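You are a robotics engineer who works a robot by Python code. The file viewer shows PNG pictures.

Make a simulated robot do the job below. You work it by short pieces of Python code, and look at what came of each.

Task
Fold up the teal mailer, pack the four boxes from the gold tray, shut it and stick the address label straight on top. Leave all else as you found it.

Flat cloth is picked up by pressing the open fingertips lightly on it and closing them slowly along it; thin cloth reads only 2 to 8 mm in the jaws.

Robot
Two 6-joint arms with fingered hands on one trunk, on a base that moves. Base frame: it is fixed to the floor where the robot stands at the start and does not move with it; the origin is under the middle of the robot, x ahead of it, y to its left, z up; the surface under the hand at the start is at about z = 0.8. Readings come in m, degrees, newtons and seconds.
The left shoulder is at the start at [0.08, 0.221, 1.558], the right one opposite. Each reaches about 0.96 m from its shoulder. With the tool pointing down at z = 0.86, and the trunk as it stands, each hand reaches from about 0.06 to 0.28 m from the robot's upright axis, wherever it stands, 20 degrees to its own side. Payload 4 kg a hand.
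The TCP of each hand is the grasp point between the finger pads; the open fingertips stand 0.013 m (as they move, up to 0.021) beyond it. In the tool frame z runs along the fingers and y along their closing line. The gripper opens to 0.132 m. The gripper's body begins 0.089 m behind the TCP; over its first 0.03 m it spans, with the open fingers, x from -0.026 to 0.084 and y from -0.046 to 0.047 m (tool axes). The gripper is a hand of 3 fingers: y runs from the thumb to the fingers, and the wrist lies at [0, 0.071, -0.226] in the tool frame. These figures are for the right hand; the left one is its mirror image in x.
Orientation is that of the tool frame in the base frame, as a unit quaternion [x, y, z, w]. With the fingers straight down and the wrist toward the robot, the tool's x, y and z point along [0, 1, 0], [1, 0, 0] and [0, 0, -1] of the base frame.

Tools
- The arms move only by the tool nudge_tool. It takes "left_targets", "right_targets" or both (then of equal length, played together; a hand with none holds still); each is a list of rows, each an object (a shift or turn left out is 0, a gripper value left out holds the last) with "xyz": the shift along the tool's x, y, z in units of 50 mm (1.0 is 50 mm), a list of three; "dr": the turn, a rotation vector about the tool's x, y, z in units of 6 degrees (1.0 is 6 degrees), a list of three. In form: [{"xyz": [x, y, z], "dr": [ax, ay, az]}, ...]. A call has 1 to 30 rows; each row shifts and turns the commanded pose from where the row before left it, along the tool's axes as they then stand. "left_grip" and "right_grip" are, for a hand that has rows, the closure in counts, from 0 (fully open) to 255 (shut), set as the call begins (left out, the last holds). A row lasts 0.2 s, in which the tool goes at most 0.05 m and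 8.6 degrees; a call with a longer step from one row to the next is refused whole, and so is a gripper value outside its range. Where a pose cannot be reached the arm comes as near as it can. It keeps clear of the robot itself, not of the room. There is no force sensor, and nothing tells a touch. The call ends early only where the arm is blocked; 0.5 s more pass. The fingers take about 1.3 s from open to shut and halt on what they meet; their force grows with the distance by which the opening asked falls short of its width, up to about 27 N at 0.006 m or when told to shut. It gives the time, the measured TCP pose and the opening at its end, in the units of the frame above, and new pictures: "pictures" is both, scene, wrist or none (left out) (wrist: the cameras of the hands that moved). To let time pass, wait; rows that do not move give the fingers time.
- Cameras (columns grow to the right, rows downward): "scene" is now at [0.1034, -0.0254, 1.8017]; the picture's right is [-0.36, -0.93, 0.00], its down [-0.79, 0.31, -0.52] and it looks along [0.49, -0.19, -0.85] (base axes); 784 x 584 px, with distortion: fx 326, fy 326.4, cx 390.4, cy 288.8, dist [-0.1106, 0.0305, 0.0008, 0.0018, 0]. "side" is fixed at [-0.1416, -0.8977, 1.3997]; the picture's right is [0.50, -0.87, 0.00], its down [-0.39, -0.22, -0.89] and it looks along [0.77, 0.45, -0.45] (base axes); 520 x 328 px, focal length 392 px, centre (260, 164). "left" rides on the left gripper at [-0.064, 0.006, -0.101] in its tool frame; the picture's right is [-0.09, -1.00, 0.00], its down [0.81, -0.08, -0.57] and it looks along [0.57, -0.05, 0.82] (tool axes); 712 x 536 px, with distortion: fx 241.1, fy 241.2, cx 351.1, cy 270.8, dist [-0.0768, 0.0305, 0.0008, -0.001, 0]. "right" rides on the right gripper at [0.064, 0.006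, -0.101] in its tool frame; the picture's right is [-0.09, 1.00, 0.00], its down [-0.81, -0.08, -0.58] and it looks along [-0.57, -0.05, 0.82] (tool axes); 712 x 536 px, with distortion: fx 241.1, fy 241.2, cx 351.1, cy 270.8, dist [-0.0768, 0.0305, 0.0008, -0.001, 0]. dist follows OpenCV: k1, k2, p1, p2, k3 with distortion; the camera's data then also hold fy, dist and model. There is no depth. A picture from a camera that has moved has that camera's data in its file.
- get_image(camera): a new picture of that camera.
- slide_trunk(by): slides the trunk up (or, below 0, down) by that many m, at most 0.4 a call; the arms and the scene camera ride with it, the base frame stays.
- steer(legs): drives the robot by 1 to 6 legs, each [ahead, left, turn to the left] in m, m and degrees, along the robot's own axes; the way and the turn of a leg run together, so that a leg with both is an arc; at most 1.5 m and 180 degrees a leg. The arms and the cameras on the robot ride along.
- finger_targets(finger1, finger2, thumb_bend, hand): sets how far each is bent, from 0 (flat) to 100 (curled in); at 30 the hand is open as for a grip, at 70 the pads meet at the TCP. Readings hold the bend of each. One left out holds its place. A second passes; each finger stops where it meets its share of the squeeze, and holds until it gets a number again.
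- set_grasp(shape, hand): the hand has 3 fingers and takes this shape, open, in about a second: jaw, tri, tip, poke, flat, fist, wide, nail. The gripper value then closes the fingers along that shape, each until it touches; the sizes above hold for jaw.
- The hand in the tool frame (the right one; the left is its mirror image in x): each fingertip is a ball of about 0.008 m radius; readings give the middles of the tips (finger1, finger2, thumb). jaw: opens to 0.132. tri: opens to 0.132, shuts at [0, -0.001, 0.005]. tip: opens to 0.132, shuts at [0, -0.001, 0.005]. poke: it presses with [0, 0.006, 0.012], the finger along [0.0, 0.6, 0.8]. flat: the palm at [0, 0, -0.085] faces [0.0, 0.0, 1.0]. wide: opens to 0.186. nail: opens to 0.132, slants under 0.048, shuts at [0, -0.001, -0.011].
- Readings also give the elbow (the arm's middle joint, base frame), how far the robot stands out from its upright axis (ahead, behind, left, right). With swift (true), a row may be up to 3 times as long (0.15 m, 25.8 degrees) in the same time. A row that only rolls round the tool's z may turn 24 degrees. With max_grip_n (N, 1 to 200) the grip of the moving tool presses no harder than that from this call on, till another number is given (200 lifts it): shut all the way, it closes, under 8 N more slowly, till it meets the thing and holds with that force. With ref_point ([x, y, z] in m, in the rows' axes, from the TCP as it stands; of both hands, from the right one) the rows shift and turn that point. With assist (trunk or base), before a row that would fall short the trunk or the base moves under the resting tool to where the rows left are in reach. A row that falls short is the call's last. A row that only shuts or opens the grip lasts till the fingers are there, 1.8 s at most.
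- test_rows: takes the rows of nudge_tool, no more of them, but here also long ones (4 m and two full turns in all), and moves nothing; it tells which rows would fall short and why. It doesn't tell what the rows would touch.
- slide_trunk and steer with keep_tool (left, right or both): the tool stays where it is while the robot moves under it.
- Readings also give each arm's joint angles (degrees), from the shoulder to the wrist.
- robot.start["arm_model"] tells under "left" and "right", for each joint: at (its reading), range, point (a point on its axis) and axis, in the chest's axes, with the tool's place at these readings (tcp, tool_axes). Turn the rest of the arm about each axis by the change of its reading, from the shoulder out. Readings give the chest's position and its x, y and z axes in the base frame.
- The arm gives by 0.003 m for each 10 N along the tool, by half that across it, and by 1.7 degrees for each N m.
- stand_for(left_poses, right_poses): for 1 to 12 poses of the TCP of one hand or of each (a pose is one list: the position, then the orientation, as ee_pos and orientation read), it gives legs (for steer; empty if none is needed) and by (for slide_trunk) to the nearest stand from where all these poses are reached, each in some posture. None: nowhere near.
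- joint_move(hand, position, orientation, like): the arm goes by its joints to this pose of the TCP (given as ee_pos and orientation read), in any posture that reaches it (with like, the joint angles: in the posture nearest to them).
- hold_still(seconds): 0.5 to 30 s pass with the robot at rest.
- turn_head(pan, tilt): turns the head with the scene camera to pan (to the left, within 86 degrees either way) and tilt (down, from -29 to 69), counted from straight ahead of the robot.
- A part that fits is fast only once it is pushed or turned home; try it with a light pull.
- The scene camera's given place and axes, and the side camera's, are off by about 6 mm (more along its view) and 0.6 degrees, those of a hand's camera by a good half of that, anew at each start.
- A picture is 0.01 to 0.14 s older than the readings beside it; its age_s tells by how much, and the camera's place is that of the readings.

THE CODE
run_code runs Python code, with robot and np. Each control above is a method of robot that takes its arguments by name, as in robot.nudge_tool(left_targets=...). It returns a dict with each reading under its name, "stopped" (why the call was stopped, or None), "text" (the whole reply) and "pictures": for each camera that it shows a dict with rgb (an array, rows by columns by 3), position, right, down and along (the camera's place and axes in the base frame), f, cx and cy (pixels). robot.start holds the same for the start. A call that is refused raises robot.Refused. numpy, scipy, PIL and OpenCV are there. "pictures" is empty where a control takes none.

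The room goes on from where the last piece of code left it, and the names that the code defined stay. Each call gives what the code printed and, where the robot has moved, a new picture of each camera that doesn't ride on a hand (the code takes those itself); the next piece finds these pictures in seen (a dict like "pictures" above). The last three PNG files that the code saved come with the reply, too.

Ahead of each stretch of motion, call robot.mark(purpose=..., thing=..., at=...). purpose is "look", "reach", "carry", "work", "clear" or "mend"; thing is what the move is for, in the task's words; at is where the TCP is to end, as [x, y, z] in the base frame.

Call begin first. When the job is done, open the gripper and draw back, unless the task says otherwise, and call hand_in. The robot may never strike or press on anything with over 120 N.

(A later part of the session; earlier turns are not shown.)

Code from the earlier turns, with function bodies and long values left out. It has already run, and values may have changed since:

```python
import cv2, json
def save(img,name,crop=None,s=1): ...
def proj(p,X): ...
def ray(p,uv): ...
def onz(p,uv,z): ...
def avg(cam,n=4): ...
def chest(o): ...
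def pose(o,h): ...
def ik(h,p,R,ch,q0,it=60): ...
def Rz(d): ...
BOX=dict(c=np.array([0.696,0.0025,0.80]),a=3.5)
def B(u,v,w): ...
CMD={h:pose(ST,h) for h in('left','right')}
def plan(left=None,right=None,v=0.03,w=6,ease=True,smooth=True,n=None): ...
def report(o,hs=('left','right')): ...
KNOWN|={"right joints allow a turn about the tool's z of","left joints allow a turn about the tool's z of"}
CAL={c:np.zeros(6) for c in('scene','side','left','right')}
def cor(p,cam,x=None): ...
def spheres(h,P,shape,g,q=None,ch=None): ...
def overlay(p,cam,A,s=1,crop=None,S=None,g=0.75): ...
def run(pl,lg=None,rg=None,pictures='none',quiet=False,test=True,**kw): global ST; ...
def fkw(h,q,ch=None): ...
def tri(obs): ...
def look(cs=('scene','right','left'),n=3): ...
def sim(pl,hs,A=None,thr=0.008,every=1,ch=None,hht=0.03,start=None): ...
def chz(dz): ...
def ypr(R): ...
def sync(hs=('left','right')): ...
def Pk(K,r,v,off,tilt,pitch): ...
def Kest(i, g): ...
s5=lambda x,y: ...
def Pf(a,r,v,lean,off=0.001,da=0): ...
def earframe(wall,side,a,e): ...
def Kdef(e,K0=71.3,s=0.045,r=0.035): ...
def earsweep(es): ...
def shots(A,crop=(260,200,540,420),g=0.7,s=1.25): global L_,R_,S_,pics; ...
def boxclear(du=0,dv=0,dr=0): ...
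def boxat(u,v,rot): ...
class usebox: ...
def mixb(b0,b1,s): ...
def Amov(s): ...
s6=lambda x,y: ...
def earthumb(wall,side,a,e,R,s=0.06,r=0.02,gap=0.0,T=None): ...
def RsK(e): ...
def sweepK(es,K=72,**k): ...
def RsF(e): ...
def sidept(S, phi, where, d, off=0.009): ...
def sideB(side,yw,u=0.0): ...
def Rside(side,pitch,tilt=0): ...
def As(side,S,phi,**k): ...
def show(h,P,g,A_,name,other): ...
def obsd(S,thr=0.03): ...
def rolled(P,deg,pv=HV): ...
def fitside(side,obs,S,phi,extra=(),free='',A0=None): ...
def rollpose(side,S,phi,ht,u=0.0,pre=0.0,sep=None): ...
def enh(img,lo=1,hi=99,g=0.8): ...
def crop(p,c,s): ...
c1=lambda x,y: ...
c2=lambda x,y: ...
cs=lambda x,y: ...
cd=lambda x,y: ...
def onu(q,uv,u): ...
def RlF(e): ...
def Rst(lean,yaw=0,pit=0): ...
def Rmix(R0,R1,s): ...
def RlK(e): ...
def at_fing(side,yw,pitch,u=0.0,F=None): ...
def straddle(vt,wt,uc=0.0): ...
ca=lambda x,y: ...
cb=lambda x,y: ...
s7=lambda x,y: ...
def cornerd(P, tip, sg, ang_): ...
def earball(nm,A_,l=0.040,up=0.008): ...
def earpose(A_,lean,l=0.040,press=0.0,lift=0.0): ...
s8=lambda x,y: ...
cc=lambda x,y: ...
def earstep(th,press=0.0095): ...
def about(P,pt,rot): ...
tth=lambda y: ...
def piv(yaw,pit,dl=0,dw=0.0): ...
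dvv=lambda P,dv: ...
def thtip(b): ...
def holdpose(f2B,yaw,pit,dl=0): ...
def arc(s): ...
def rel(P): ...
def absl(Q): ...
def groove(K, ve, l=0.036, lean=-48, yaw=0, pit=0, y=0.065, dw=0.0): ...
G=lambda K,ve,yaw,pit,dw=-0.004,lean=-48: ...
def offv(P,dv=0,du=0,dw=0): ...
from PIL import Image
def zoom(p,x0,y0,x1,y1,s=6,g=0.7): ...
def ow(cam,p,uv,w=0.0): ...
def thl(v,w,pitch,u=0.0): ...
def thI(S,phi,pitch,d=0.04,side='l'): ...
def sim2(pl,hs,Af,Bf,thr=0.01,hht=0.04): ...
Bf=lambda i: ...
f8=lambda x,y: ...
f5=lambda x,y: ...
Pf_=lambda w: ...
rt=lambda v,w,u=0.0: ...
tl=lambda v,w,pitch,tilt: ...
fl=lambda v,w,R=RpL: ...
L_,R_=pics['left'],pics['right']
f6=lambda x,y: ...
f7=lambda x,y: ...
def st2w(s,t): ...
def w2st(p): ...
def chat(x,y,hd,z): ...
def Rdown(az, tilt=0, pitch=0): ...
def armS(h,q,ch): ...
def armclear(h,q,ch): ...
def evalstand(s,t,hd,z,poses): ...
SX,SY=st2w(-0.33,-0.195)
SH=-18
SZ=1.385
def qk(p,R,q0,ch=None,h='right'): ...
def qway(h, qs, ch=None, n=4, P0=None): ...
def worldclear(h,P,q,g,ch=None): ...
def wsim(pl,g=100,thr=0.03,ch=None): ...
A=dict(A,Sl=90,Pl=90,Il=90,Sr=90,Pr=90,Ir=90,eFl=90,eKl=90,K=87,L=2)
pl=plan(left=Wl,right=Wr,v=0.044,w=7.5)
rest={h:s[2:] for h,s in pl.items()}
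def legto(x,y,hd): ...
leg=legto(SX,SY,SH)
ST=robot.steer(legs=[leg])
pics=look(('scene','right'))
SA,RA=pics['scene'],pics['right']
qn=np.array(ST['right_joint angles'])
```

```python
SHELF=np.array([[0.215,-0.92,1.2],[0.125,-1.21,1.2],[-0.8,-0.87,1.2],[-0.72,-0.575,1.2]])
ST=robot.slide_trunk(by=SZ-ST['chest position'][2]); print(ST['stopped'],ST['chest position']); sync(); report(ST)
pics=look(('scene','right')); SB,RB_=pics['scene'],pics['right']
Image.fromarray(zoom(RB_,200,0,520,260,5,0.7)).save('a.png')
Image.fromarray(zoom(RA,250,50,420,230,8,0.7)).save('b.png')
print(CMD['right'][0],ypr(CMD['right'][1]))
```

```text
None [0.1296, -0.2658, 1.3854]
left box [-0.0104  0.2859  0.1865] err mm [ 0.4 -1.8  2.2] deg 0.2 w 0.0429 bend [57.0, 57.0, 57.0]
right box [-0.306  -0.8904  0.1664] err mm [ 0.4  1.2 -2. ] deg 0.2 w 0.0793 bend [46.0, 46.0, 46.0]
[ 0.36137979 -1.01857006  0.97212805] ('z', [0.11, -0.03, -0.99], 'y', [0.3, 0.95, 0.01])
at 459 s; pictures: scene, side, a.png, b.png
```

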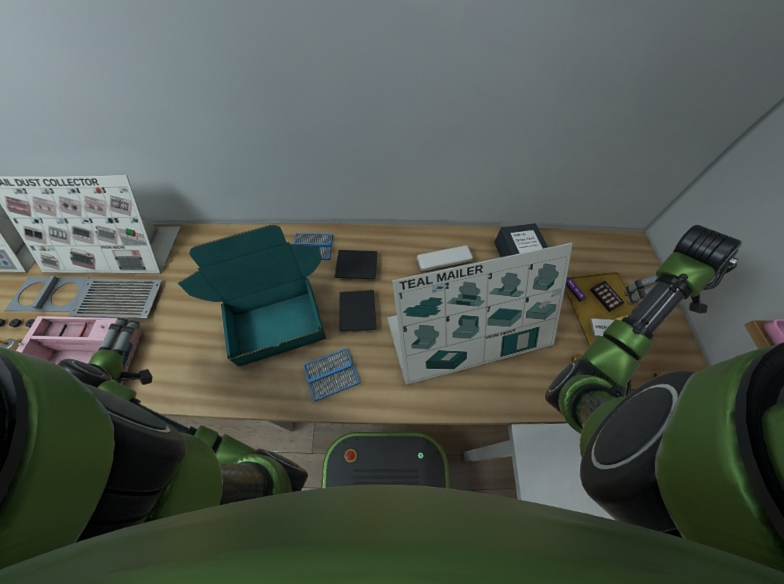

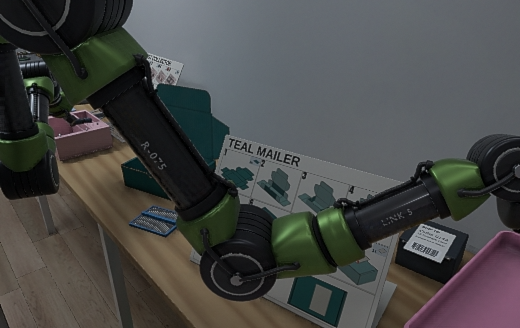

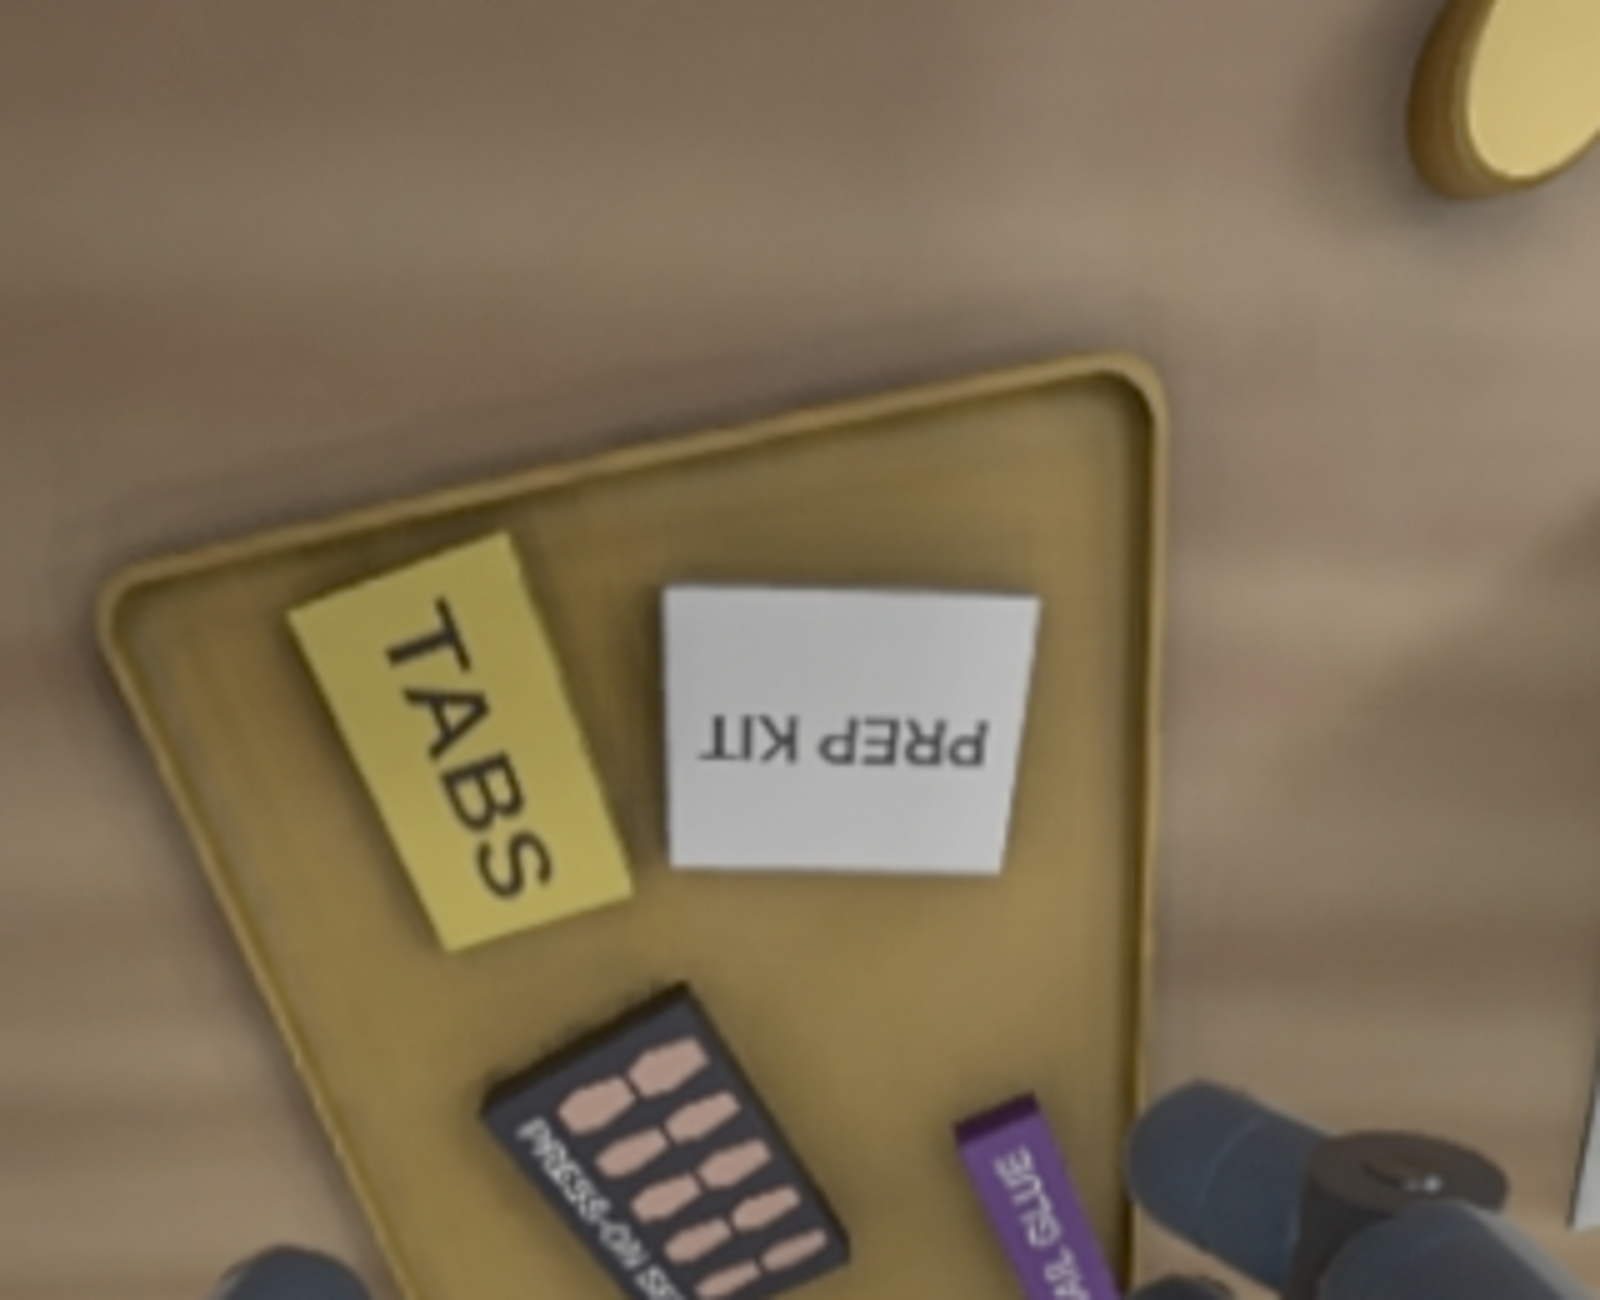

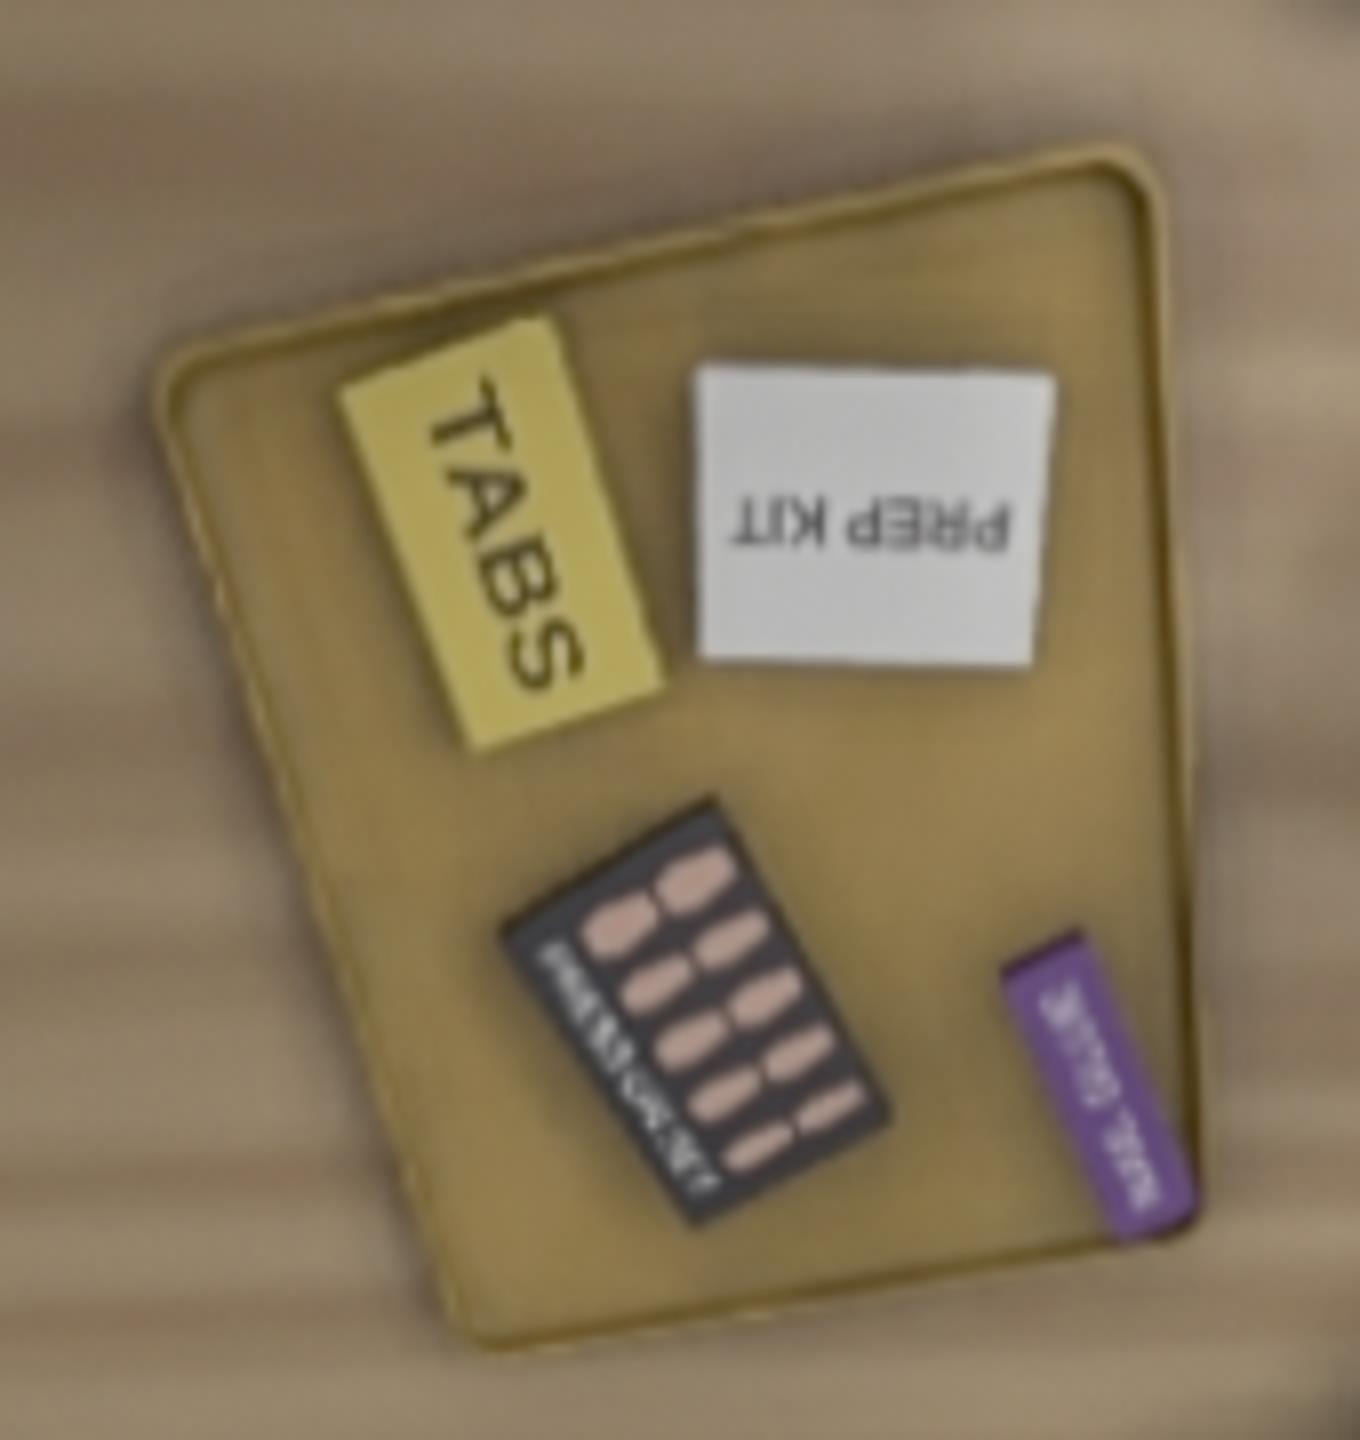

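```python
Image.fromarray(zoom(RB_,270,170,470,330,7,0.7)).save('a.png')
Image.fromarray(zoom(SA,530,290,610,380,14,0.7)).save('b.png')
fa=lambda x,y:np.array((250+x/8-0.44,50+y/8-0.44)); fb=lambda x,y:np.array((200+x/5-0.4,y/5-0.4))
qa,qb=cor(RA,'right'),cor(RB_,'right')
D={'white':([(695,366),(1057,375),(1031,666),(700,659)],[(664,586),(1041,599),(1001,874),(671,866)]),
   'yellow':([(338,388),(549,311),(666,686),(474,753)],[(288,612),(507,531),(633,896),(447,952)]),
   'black':([(503,938),(718,807),(893,1119)],[(483,1112),(688,996),(851,1252)]),
   'purple':([(1003,978),(1088,942)],[(955,1143),(1040,1110)]),
   'trayrim':([(1125,150),(165,365)],[(1130,358),(108,590)]),'purplefoot':([(1083,928)],[(1031,1094)])}
for k,(a,b) in D.items():
    for pa,pb in zip(a,b):
        X,e=tri([(qa,fa(*pa)),(qb,fb(*pb))]); print(k,X.round(4),np.round(e,1))
```

```text
white [ 0.3172 -1.0123  0.8218] [0.2 0.3]
white [ 0.3442 -0.948   0.818 ] [0.4 0.7]
white [ 0.3919 -0.9678  0.8183] [0.1 0.2]
white [ 0.366  -1.0323  0.816 ] [0.1 0.1]
yellow [ 0.2957 -1.0792  0.8154] [0.3 0.5]
yellow [ 0.2995 -1.0353  0.816 ] [0.3 0.4]
yellow [ 0.3667 -1.0405  0.8234] [0.1 0.2]
yellow [ 0.3651 -1.0852  0.816 ] [0. 0.]
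black [ 0.4026 -1.0969  0.8177] [0.1 0.1]
black [ 0.3955 -1.0408  0.8134] [0.1 0.1]
black [ 0.4779 -1.0289  0.8141] [0.1 0.1]
purple [ 0.4536 -0.9937  0.8166] [0.3 0.5]
purple [ 0.4536 -0.9723  0.8144] [0.1 0.1]
trayrim [ 0.3152 -0.925   0.8122] [0.1 0.2]
trayrim [ 0.2799 -1.1097  0.8112] [0.3 0.6]
purplefoot [ 0.4524 -0.9727  0.808 ] [0.3 0.4]
at 459 s; pictures: a.png, b.png
```

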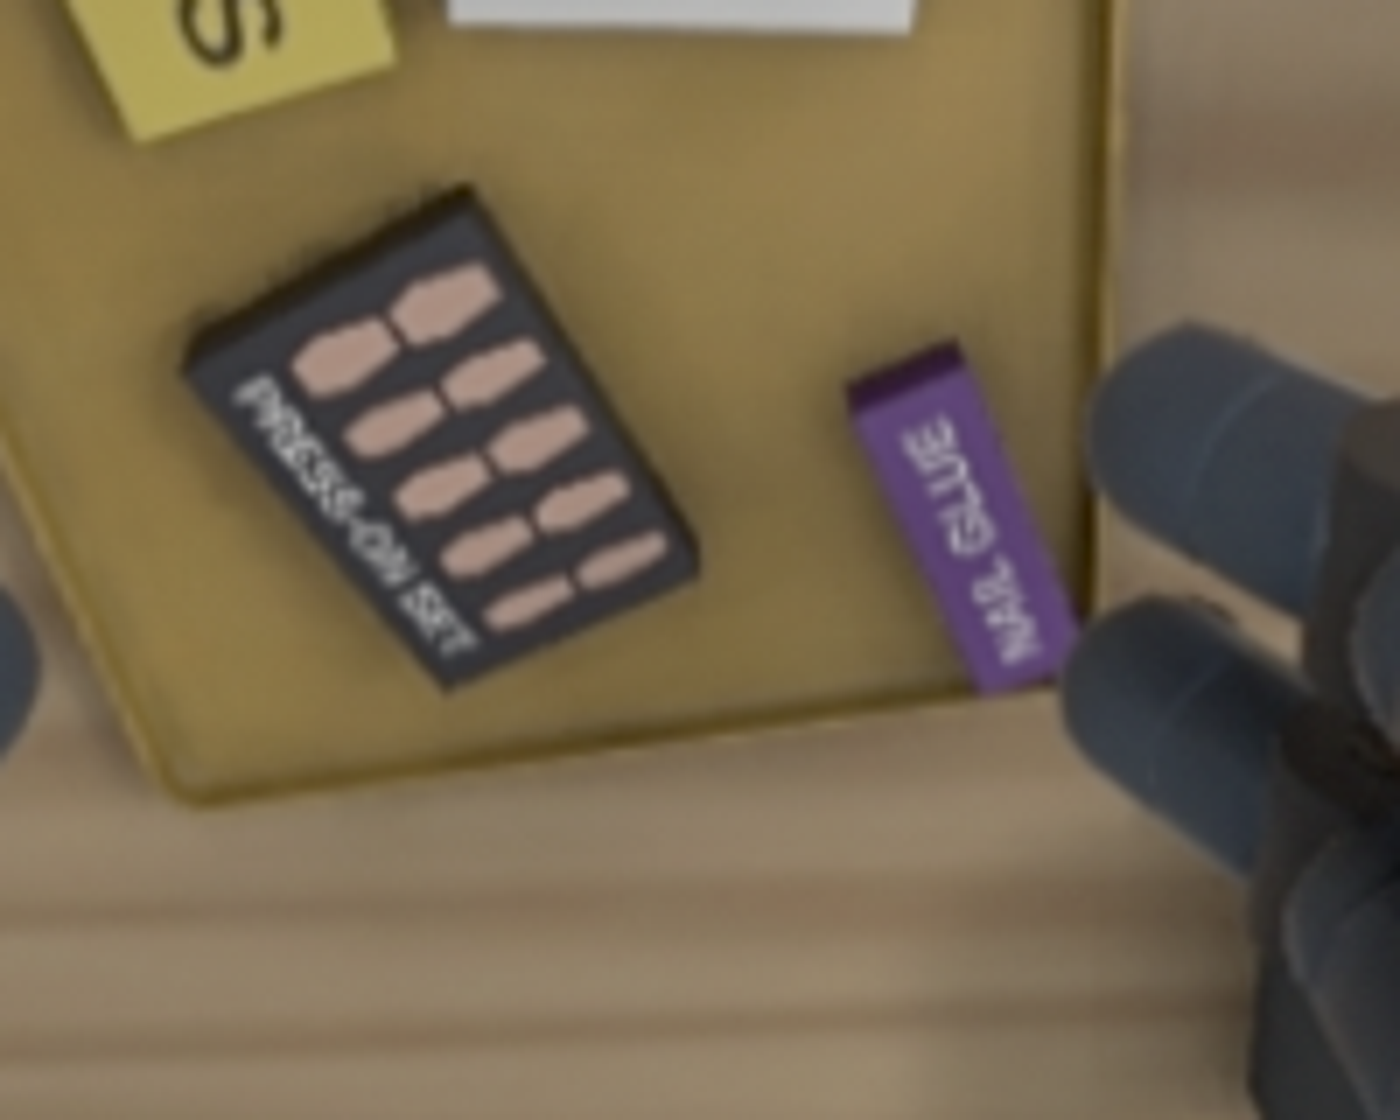

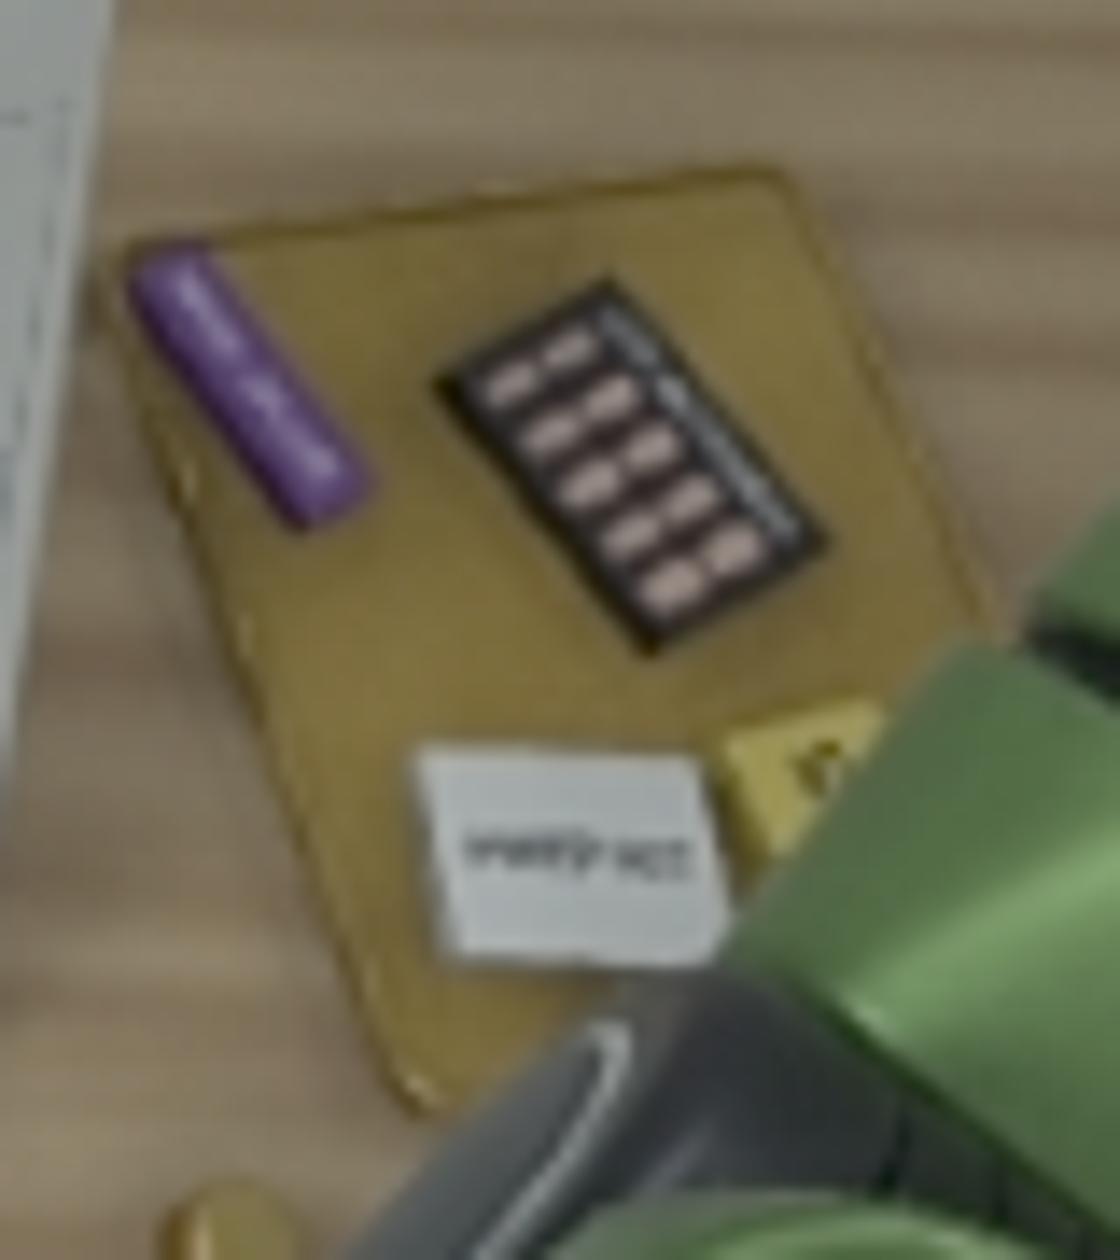

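```python
fc=lambda x,y:np.array((270+x/7-0.43,170+y/7-0.43))
TOP={'white':(0.818,[fb(*p) for p in D['white'][1]]),'yellow':(0.8165,[fb(*p) for p in D['yellow'][1]]),
     'black':(0.8155,[fc(186,372),fc(476,203),fc(701,575),fc(447,696)]),'purple':(0.8155,[fc(853,415),fc(968,368),fc(1092,665),fc(985,697)])}
def rect(X):
    c=X.mean(0); e1=(X[1]-X[0]+X[2]-X[3])/2; e2=(X[2]-X[1]+X[3]-X[0])/2
    a1=np.degrees(np.arctan2(e1[1],e1[0])); a2=np.degrees(np.arctan2(e2[1],e2[0]))+90
    l1,l2=np.linalg.norm(e1),np.linalg.norm(e2)
    return c,(a1*l1+a2*l2)/(l1+l2),l1,l2
IT={}
for k,(z,uv) in TOP.items():
    X=onz(qb,uv,z); IT[k]=rect(X); print(k,X[:,:2].round(4).tolist(),'c',IT[k][0].round(4),'az %.1f w %.4f l %.4f'%IT[k][1:])
RIM=onz(qb,[fb(1152,420),fb(1140,1000),fc(1088,480),fb(1085,378),fb(140,590)],0.812); print('rim inner',RIM[:,:2].round(4).tolist())
def path(h,wps,v=0.045,w=7.5):
    return plan(**{h:wps},v=v,w=w)[h]
def qik(P,q0,h='right'):
    q,e=ik(h,*P,chest(ST),q0,200); assert e<1e-3,e; return q
def up(P,dz): return (P[0]+[0,0,dz],P[1])
def swing(Pa,Pb,back=False):
    # from over the tray (Pa) across the card to over the mailer (Pb)
    qa_=qik(Pa,[45,25,0,75,-20,-60,-140]); qb_=qik(Pb,[-58,35,0,70,-28,-70,-135])
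    qs=[qa_,[qa_[0]-6,33,0,103,-22,-96,-140],[8,35,0,104,-24,-99,-138],[-38,29,0,107,-26,-99,-136],qb_]
    W=[Pa]+qway('right',qs)[:-1]+[Pb]
    return W[::-1] if back else W
ZF=0.8045
c,az,wd,ln=IT['black']; PG=(np.r_[c[:2],ZF+0.012],Rdown(az))
PP=(B(0.0,0.04,0.0125),Rdown(BOX['a']+180))
W=swing(up(PG,0.06),offv(up(PP,0.11),du=-0.015))
c0=dict(CMD); q0=ST['right_joint angles']
pl=plan(right=[up(PG,0.07),up(PG,0.02),PG]+[up(PG,0.02)]+W+[up(PP,0.05),PP],v=0.045,w=7.5)
sim(pl,{'left':('jaw',174,174),'right':('jaw',140,140)},A,thr=0.02,hht=0.1); _=wsim(pl,140,0.04)
print(np.array([P[0] for P in W]).round(2).tolist())
```

```text
white [[0.3178, -1.0125], [0.3445, -0.9485], [0.392, -0.9679], [0.3654, -1.0319]] c [ 0.355  -0.9902  0.818 ] az 67.6 w 0.0693 l 0.0514
yellow [[0.296, -1.0788], [0.2998, -1.0351], [0.3688, -1.0422], [0.3649, -1.0851]] c [ 0.3324 -1.0603  0.8165] az 84.7 w 0.0434 l 0.0693
black [[0.4044, -1.0985], [0.3944, -1.04], [0.4795, -1.0298], [0.4895, -1.0869]] c [ 0.4419 -1.0638  0.8155] az 98.3 w 0.0586 l 0.0858
purple [[0.4556, -0.9937], [0.4537, -0.9724], [0.5305, -0.9633], [0.5309, -0.9855]] c [ 0.4927 -0.9787  0.8155] az 95.7 w 0.0217 l 0.0765
rim inner [[0.3253, -0.9229], [0.4348, -0.944], [0.4878, -0.9561], [0.3154, -0.9328], [0.2826, -1.1038]]
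right rows 44 min margin 16 max err 0.0001 max joint step 7 end q [ -61.   41.    0.   40.  -32.  -54. -125.]
34  R{T: (20, th0)}
35  R{T: (17, th0)}
36  R{T: (18, th0)}
40  R{L: (19, th0)}
41  R{L: (12, th0)}
42  R{F: (20, f10), K: (16, th1), L: (12, th0)}
43  R{base: (-1, f12), F: (14, f10), K: (11, th0), L: (13, th0), TABLE: (1, f12)}
right rows 44 min margin 16 max err 0.0001 max joint step 7 end q [ -61.   41.    0.   40.  -32.  -54. -125.]
[[0.44, -1.06, 0.88], [0.44, -1.06, 0.96], [0.45, -1.04, 1.03], [0.46, -1.01, 1.08], [0.47, -0.99, 1.1], [0.53, -0.94, 1.1], [0.6, -0.86, 1.11], [0.66, -0.77, 1.12], [0.7, -0.67, 1.12], [0.71, -0.57, 1.1], [0.7, -0.47, 1.09], [0.69, -0.39, 1.08], [0.67, -0.32, 1.08], [0.66, -0.25, 1.06], [0.65, -0.19, 1.03], [0.65, -0.13, 0.98], [0.63, -0.08, 0.93]]
at 459 s; pictures: none, as the robot has not moved
```

```python
import time
pics=look(('scene','right','side','left')); S_=pics['scene']; R_=pics['right']
def itpoly(k,z=None):
    c,az,w,l=IT[k]; y=np.array([np.cos(np.radians(az)),np.sin(np.radians(az)),0]); x=np.array([-y[1],y[0],0])
    return np.array([c+sx*x*l/2+sy*y*w/2 for sx,sy in((1,1),(1,-1),(-1,-1),(-1,1))])
def drawpoly(img,p,cam,polys,s,x0=0,y0=0,col=(255,0,0)):
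    q=cor(p,cam)
    for poly in polys:
        for a,b in zip(poly,np.roll(poly,-1,0)):
            u=proj(q,a+np.linspace(0,1,12)[:,None]*(b-a)); u=u[u[:,0]>-5e3]
            if len(u)>1: cv2.polylines(img,[np.round(((u-[x0,y0]+0.5)*s-0.5)*16).astype(np.int32)],False,col,1,cv2.LINE_AA,4)
    return img
save(drawpoly(overlay(R_,'right',None,2),R_,'right',[itpoly(k) for k in IT],2),'a.png')
save(drawpoly(overlay(S_,'scene',A,2),S_,'scene',[itpoly(k) for k in IT],2),'b.png')
save(overlay(pics['side'],'side',None,3) if 'side' in CAL else cv2.resize(pics['side']['rgb'],None,fx=3,fy=3),'c.png')
```

```text
at 459 s; pictures: a.png, b.png, c.png
```

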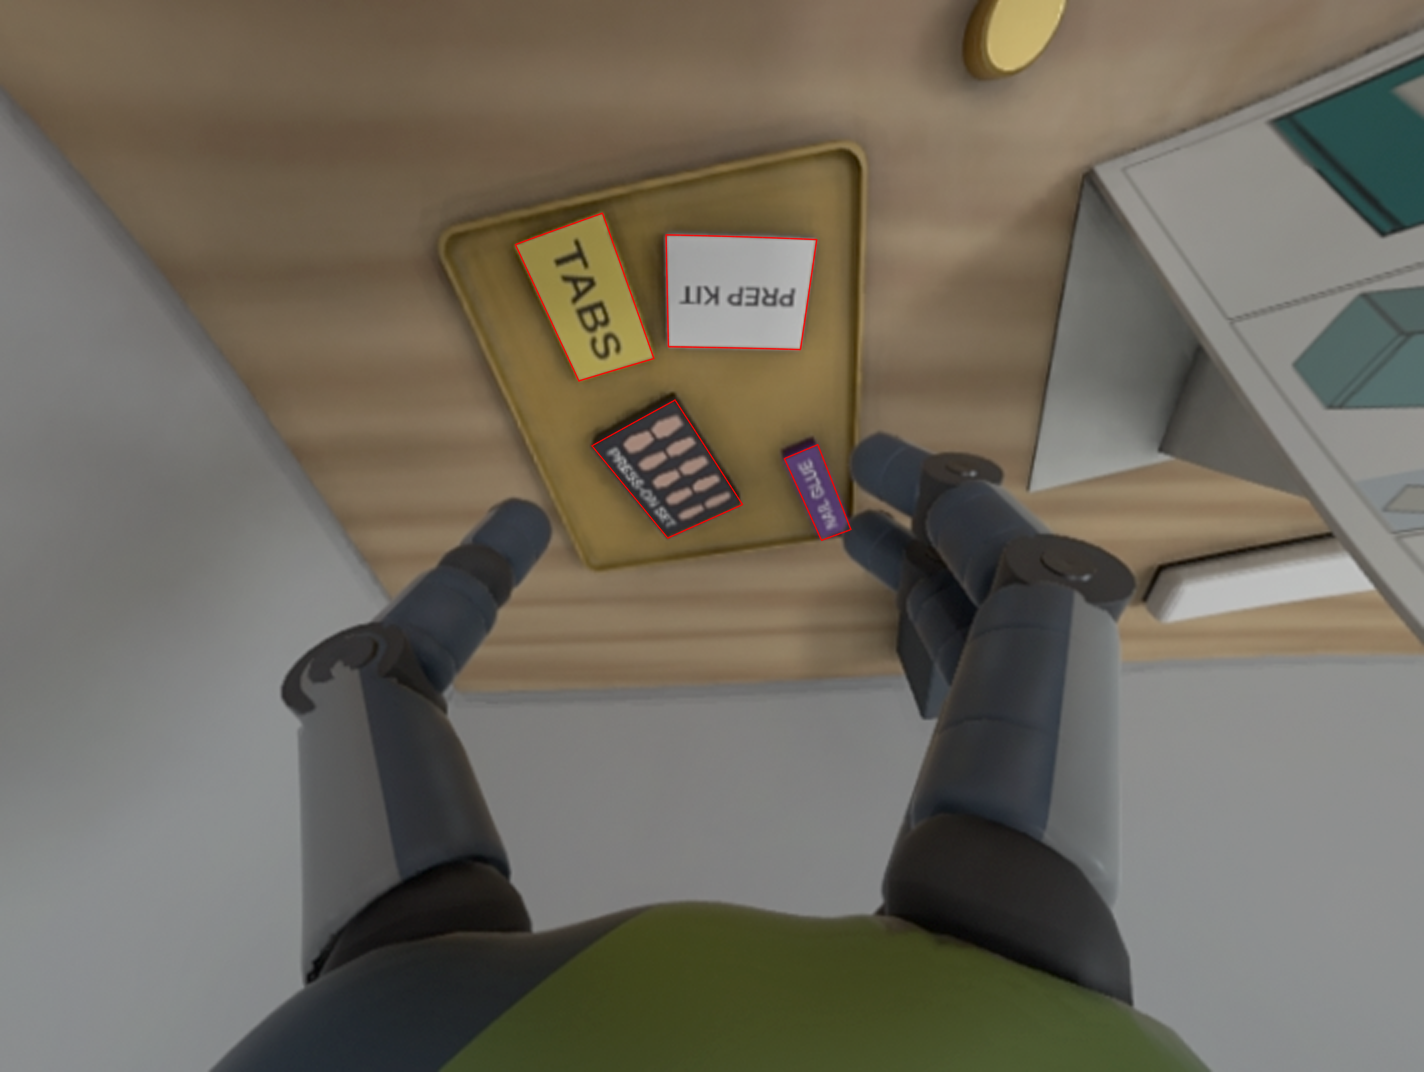

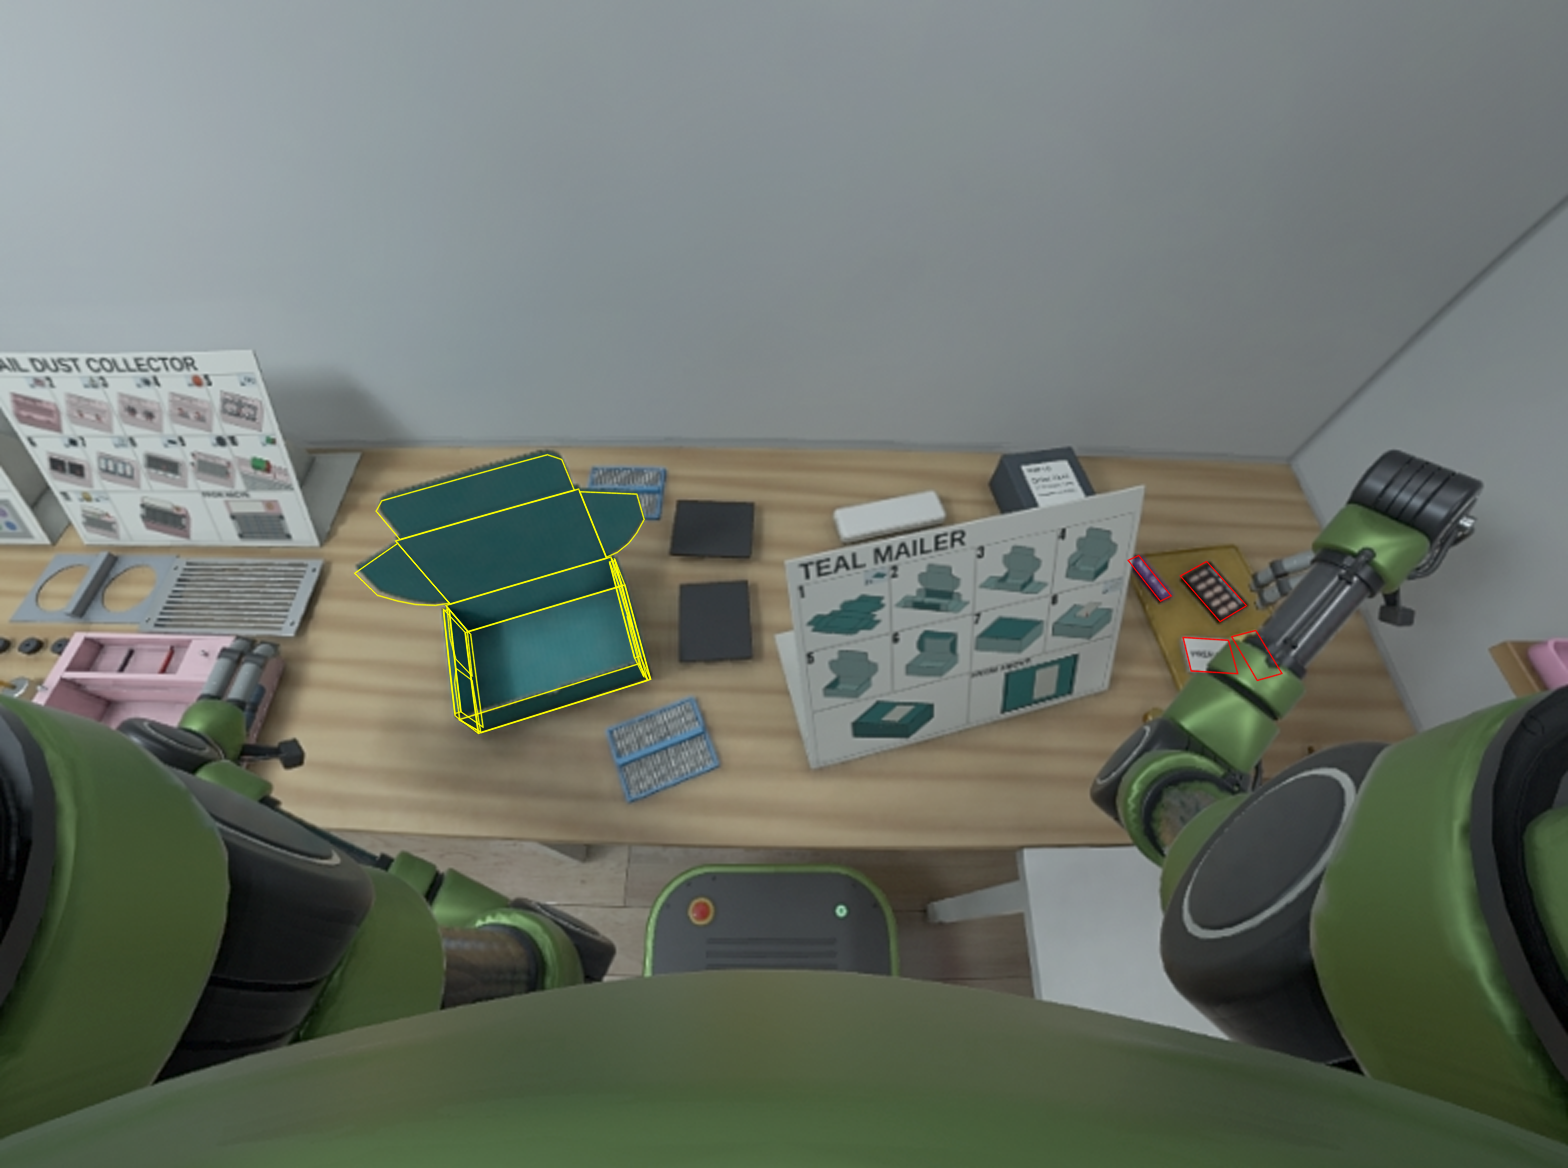

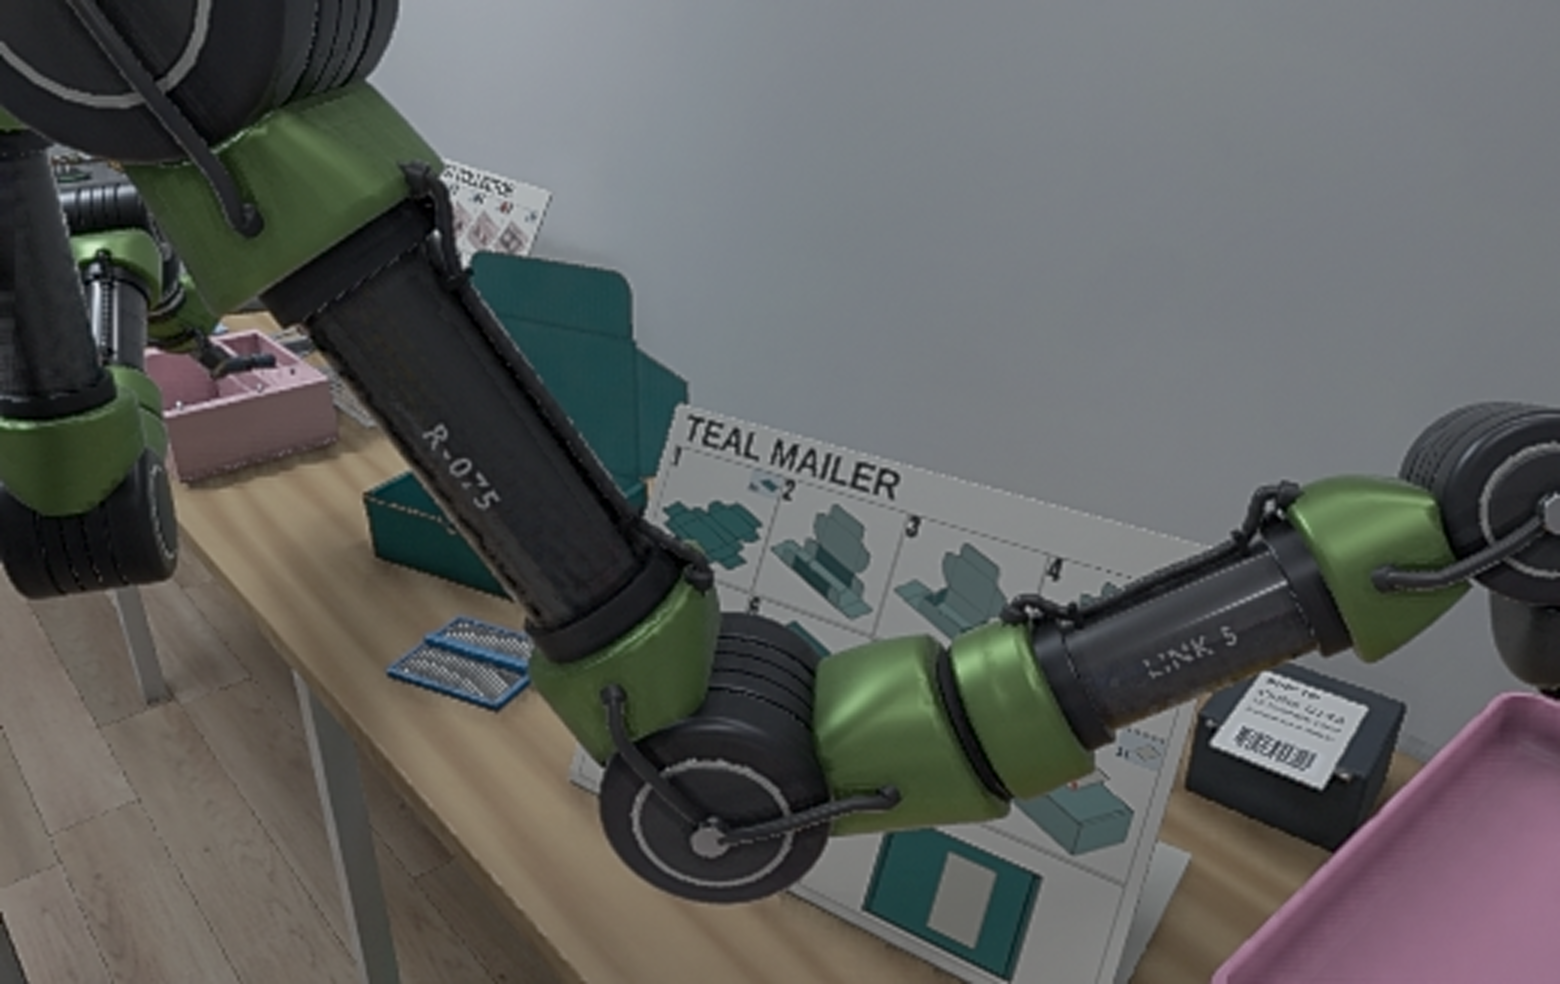

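```python
rim=onz(cor(R_,'right'),np.array([(452,250),(600,562),(853,535),(858,152)])/2,ZF+0.008); print(rim.round(4))
TRAY=rim
def traygap(P,g):
    S=spheres('right',P,'jaw',g); m=S[0][:,2]-S[1]<ZF+0.014; X=S[0][m];r=S[1][m]; out={}
    def d2(poly):
        return np.min([np.linalg.norm(X[:,:2]-(a[:2]+np.clip((X[:,:2]-a[:2])@(b-a)[:2]/((b-a)[:2]@(b-a)[:2]),0,1)[:,None]*(b-a)[:2]),axis=1)-r for a,b in zip(poly,np.roll(poly,-1,0))])
    if not m.any(): return {}
    out['rim']=round(1000*d2(TRAY),1)
    for k in IT: out[k]=round(1000*d2(itpoly(k)),1)
    return out
print(traygap(PG,100))
pl=plan(right=[up(PG,0.07),up(PG,0.03),PG],v=0.03)
Q=wsim(pl)
for P in pl['right']: print(P[0].round(4))
```

```text
[[ 0.287  -1.109   0.8125]
 [ 0.4949 -1.1438  0.8125]
 [ 0.5395 -0.9627  0.8125]
 [ 0.3196 -0.9229  0.8125]]
{'rim': np.float64(12.0), 'white': np.float64(38.1), 'yellow': np.float64(51.3), 'black': np.float64(10.8), 'purple': np.float64(12.0)}
right rows 8 min margin 17 max err 0.0000 max joint step 7 end q [  41.   33.    0.   54.  -19.  -52. -150.]
[ 0.3807 -1.0294  0.9636]
[ 0.4028 -1.0418  0.9501]
[ 0.4231 -1.0532  0.9319]
[ 0.4371 -1.0611  0.9098]
[ 0.4419 -1.0638  0.886 ]
[ 0.4419 -1.0638  0.8589]
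[ 0.4419 -1.0638  0.8347]
[ 0.4419 -1.0638  0.8165]
at 459 s; pictures: none, as the robot has not moved
```

```python
PG=(np.array([0.4419,-1.0638,0.8175]),PG[1])
pl=plan(right=[up(PG,0.07),up(PG,0.03),PG],v=0.03)
robot.mark(purpose='reach',thing='black box on the gold tray',at=PG[0].tolist())
o=run(pl)
print(pose(o,'right')[0]-CMD['right'][0])
R0_=R_; R_=avg('right',3)
save(drawpoly(overlay(R_,'right',None,2),R_,'right',[itpoly(k) for k in IT],2),'a.png')
```

```text
right box [-0.2278 -0.9394  0.0149] err mm [-0.8 -0.9  1.1] deg 0.0 w 0.0793 bend [46.0, 46.0, 46.0]
[-0.0008 -0.0009  0.0011]
at 461 s; pictures: scene, side, a.png
```

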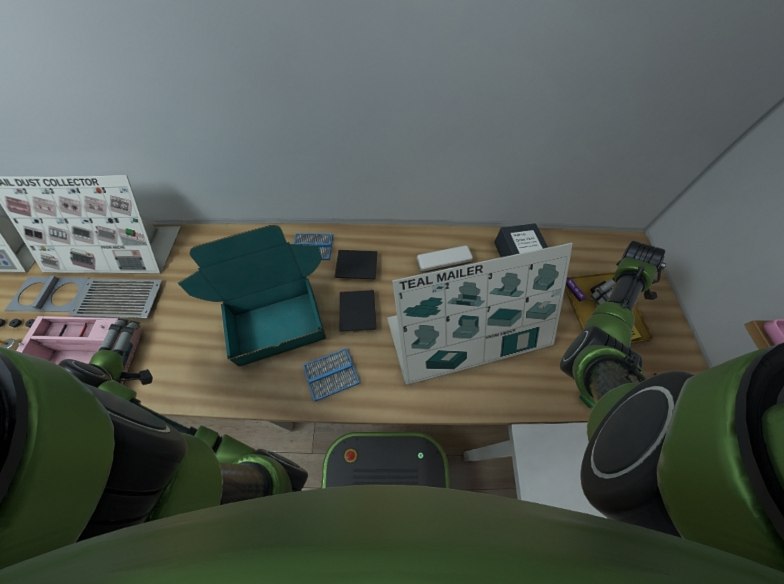

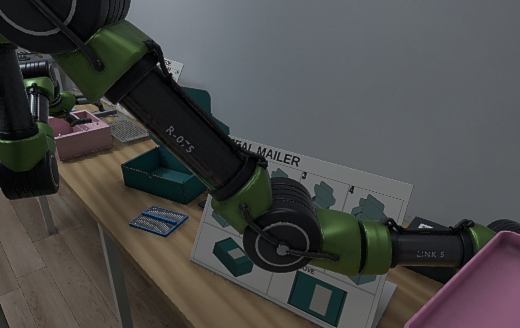

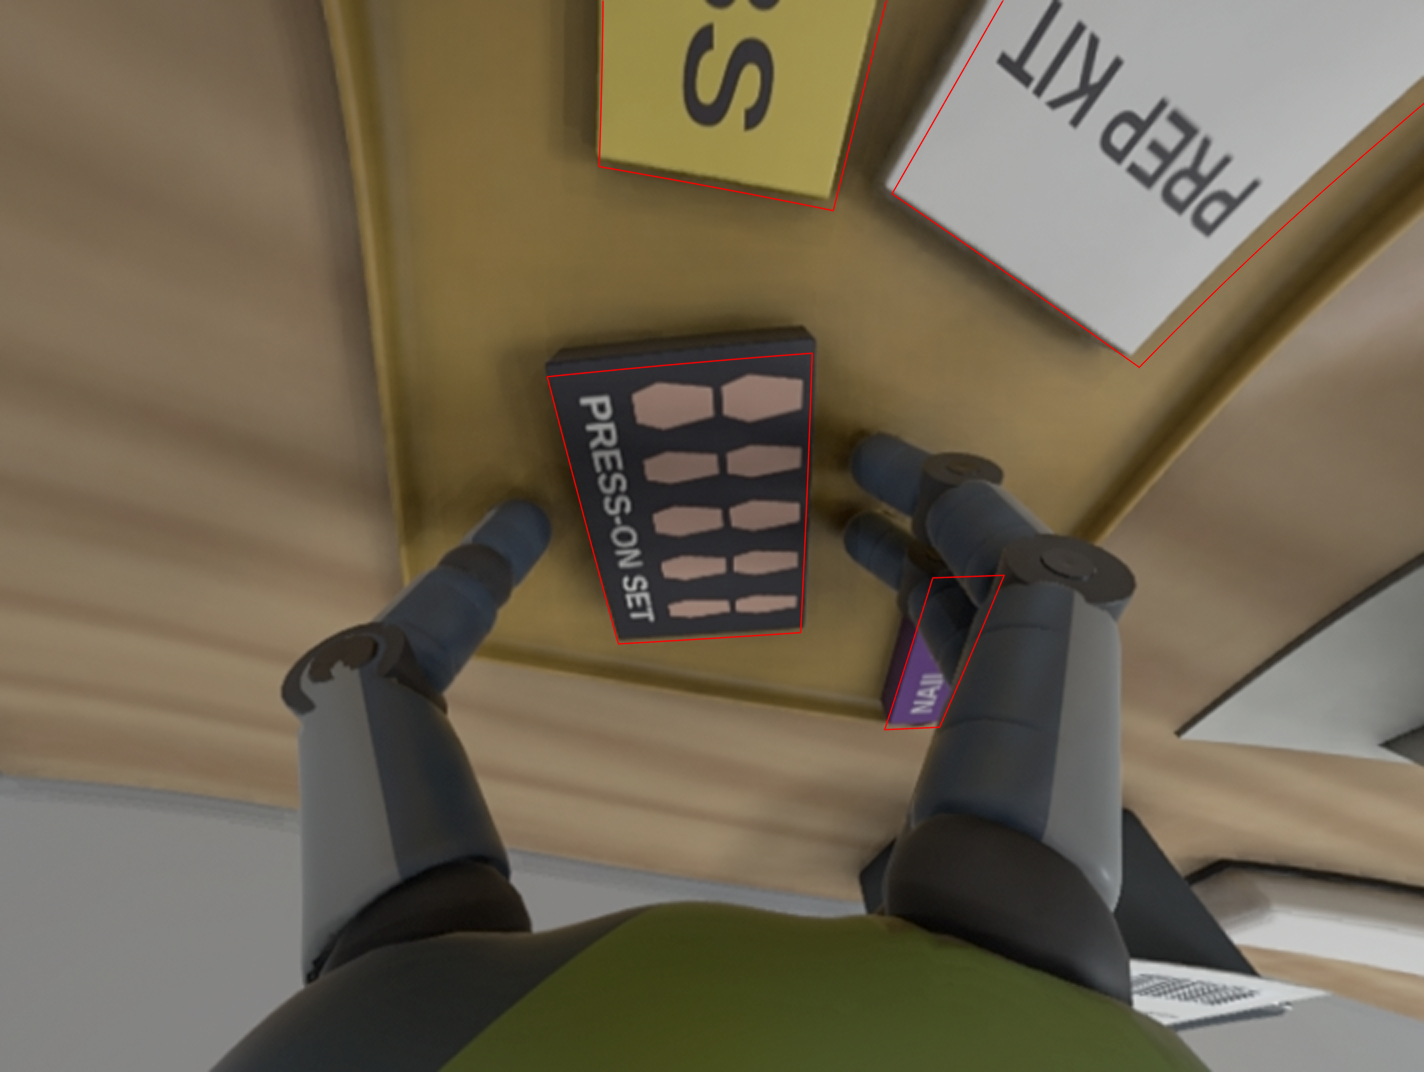

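```python
pairs={'b1':((676,399),(814,341)),'b2':((741,505),(802,629)),'b3':((667,537),(619,639)),'b4':((594,445),(547,365)),'y1':((654,358),(829,198)),'y2':((579,380),(599,157)),'w1':((668,347),(887,186)),'w2':((800,349),(1131,356)),'p1':((822,540),(888,724))}
def tri2(pa,ua,pb,ub):
    t1,v1=ray(pa,[ua]); t2,v2=ray(pb,[ub]); v1=v1[0]/np.linalg.norm(v1[0]); v2=v2[0]/np.linalg.norm(v2[0])
    s=np.linalg.lstsq(np.c_[v1,-v2],t2-t1,rcond=None)[0]; a=t1+s[0]*v1; b=t2+s[1]*v2; return (a+b)/2,np.linalg.norm(a-b)
for k,(a,b) in pairs.items():
    X,e=tri2(cor(R0_,'right'),(np.array(a)+0.5)/2-0.5,cor(R_,'right'),(np.array(b)+0.5)/2-0.5); print(k,X.round(4),round(e*1000,1))
```

```text
b1 [ 0.3938 -1.0405  0.8161] 2.4
b2 [ 0.4785 -1.0289  0.8168] 1.8
b3 [ 0.4892 -1.0869  0.8135] 1.0
b4 [ 0.3998 -1.0952  0.8234] 2.6
y1 [ 0.3679 -1.0423  0.8168] 2.3
y2 [ 0.3639 -1.0842  0.8187] 0.9
w1 [ 0.3651 -1.0326  0.818 ] 1.7
w2 [ 0.3915 -0.9681  0.8156] 2.6
p1 [ 0.5316 -0.9845  0.8146] 2.5
at 461 s; pictures: none, as the robot has not moved
```

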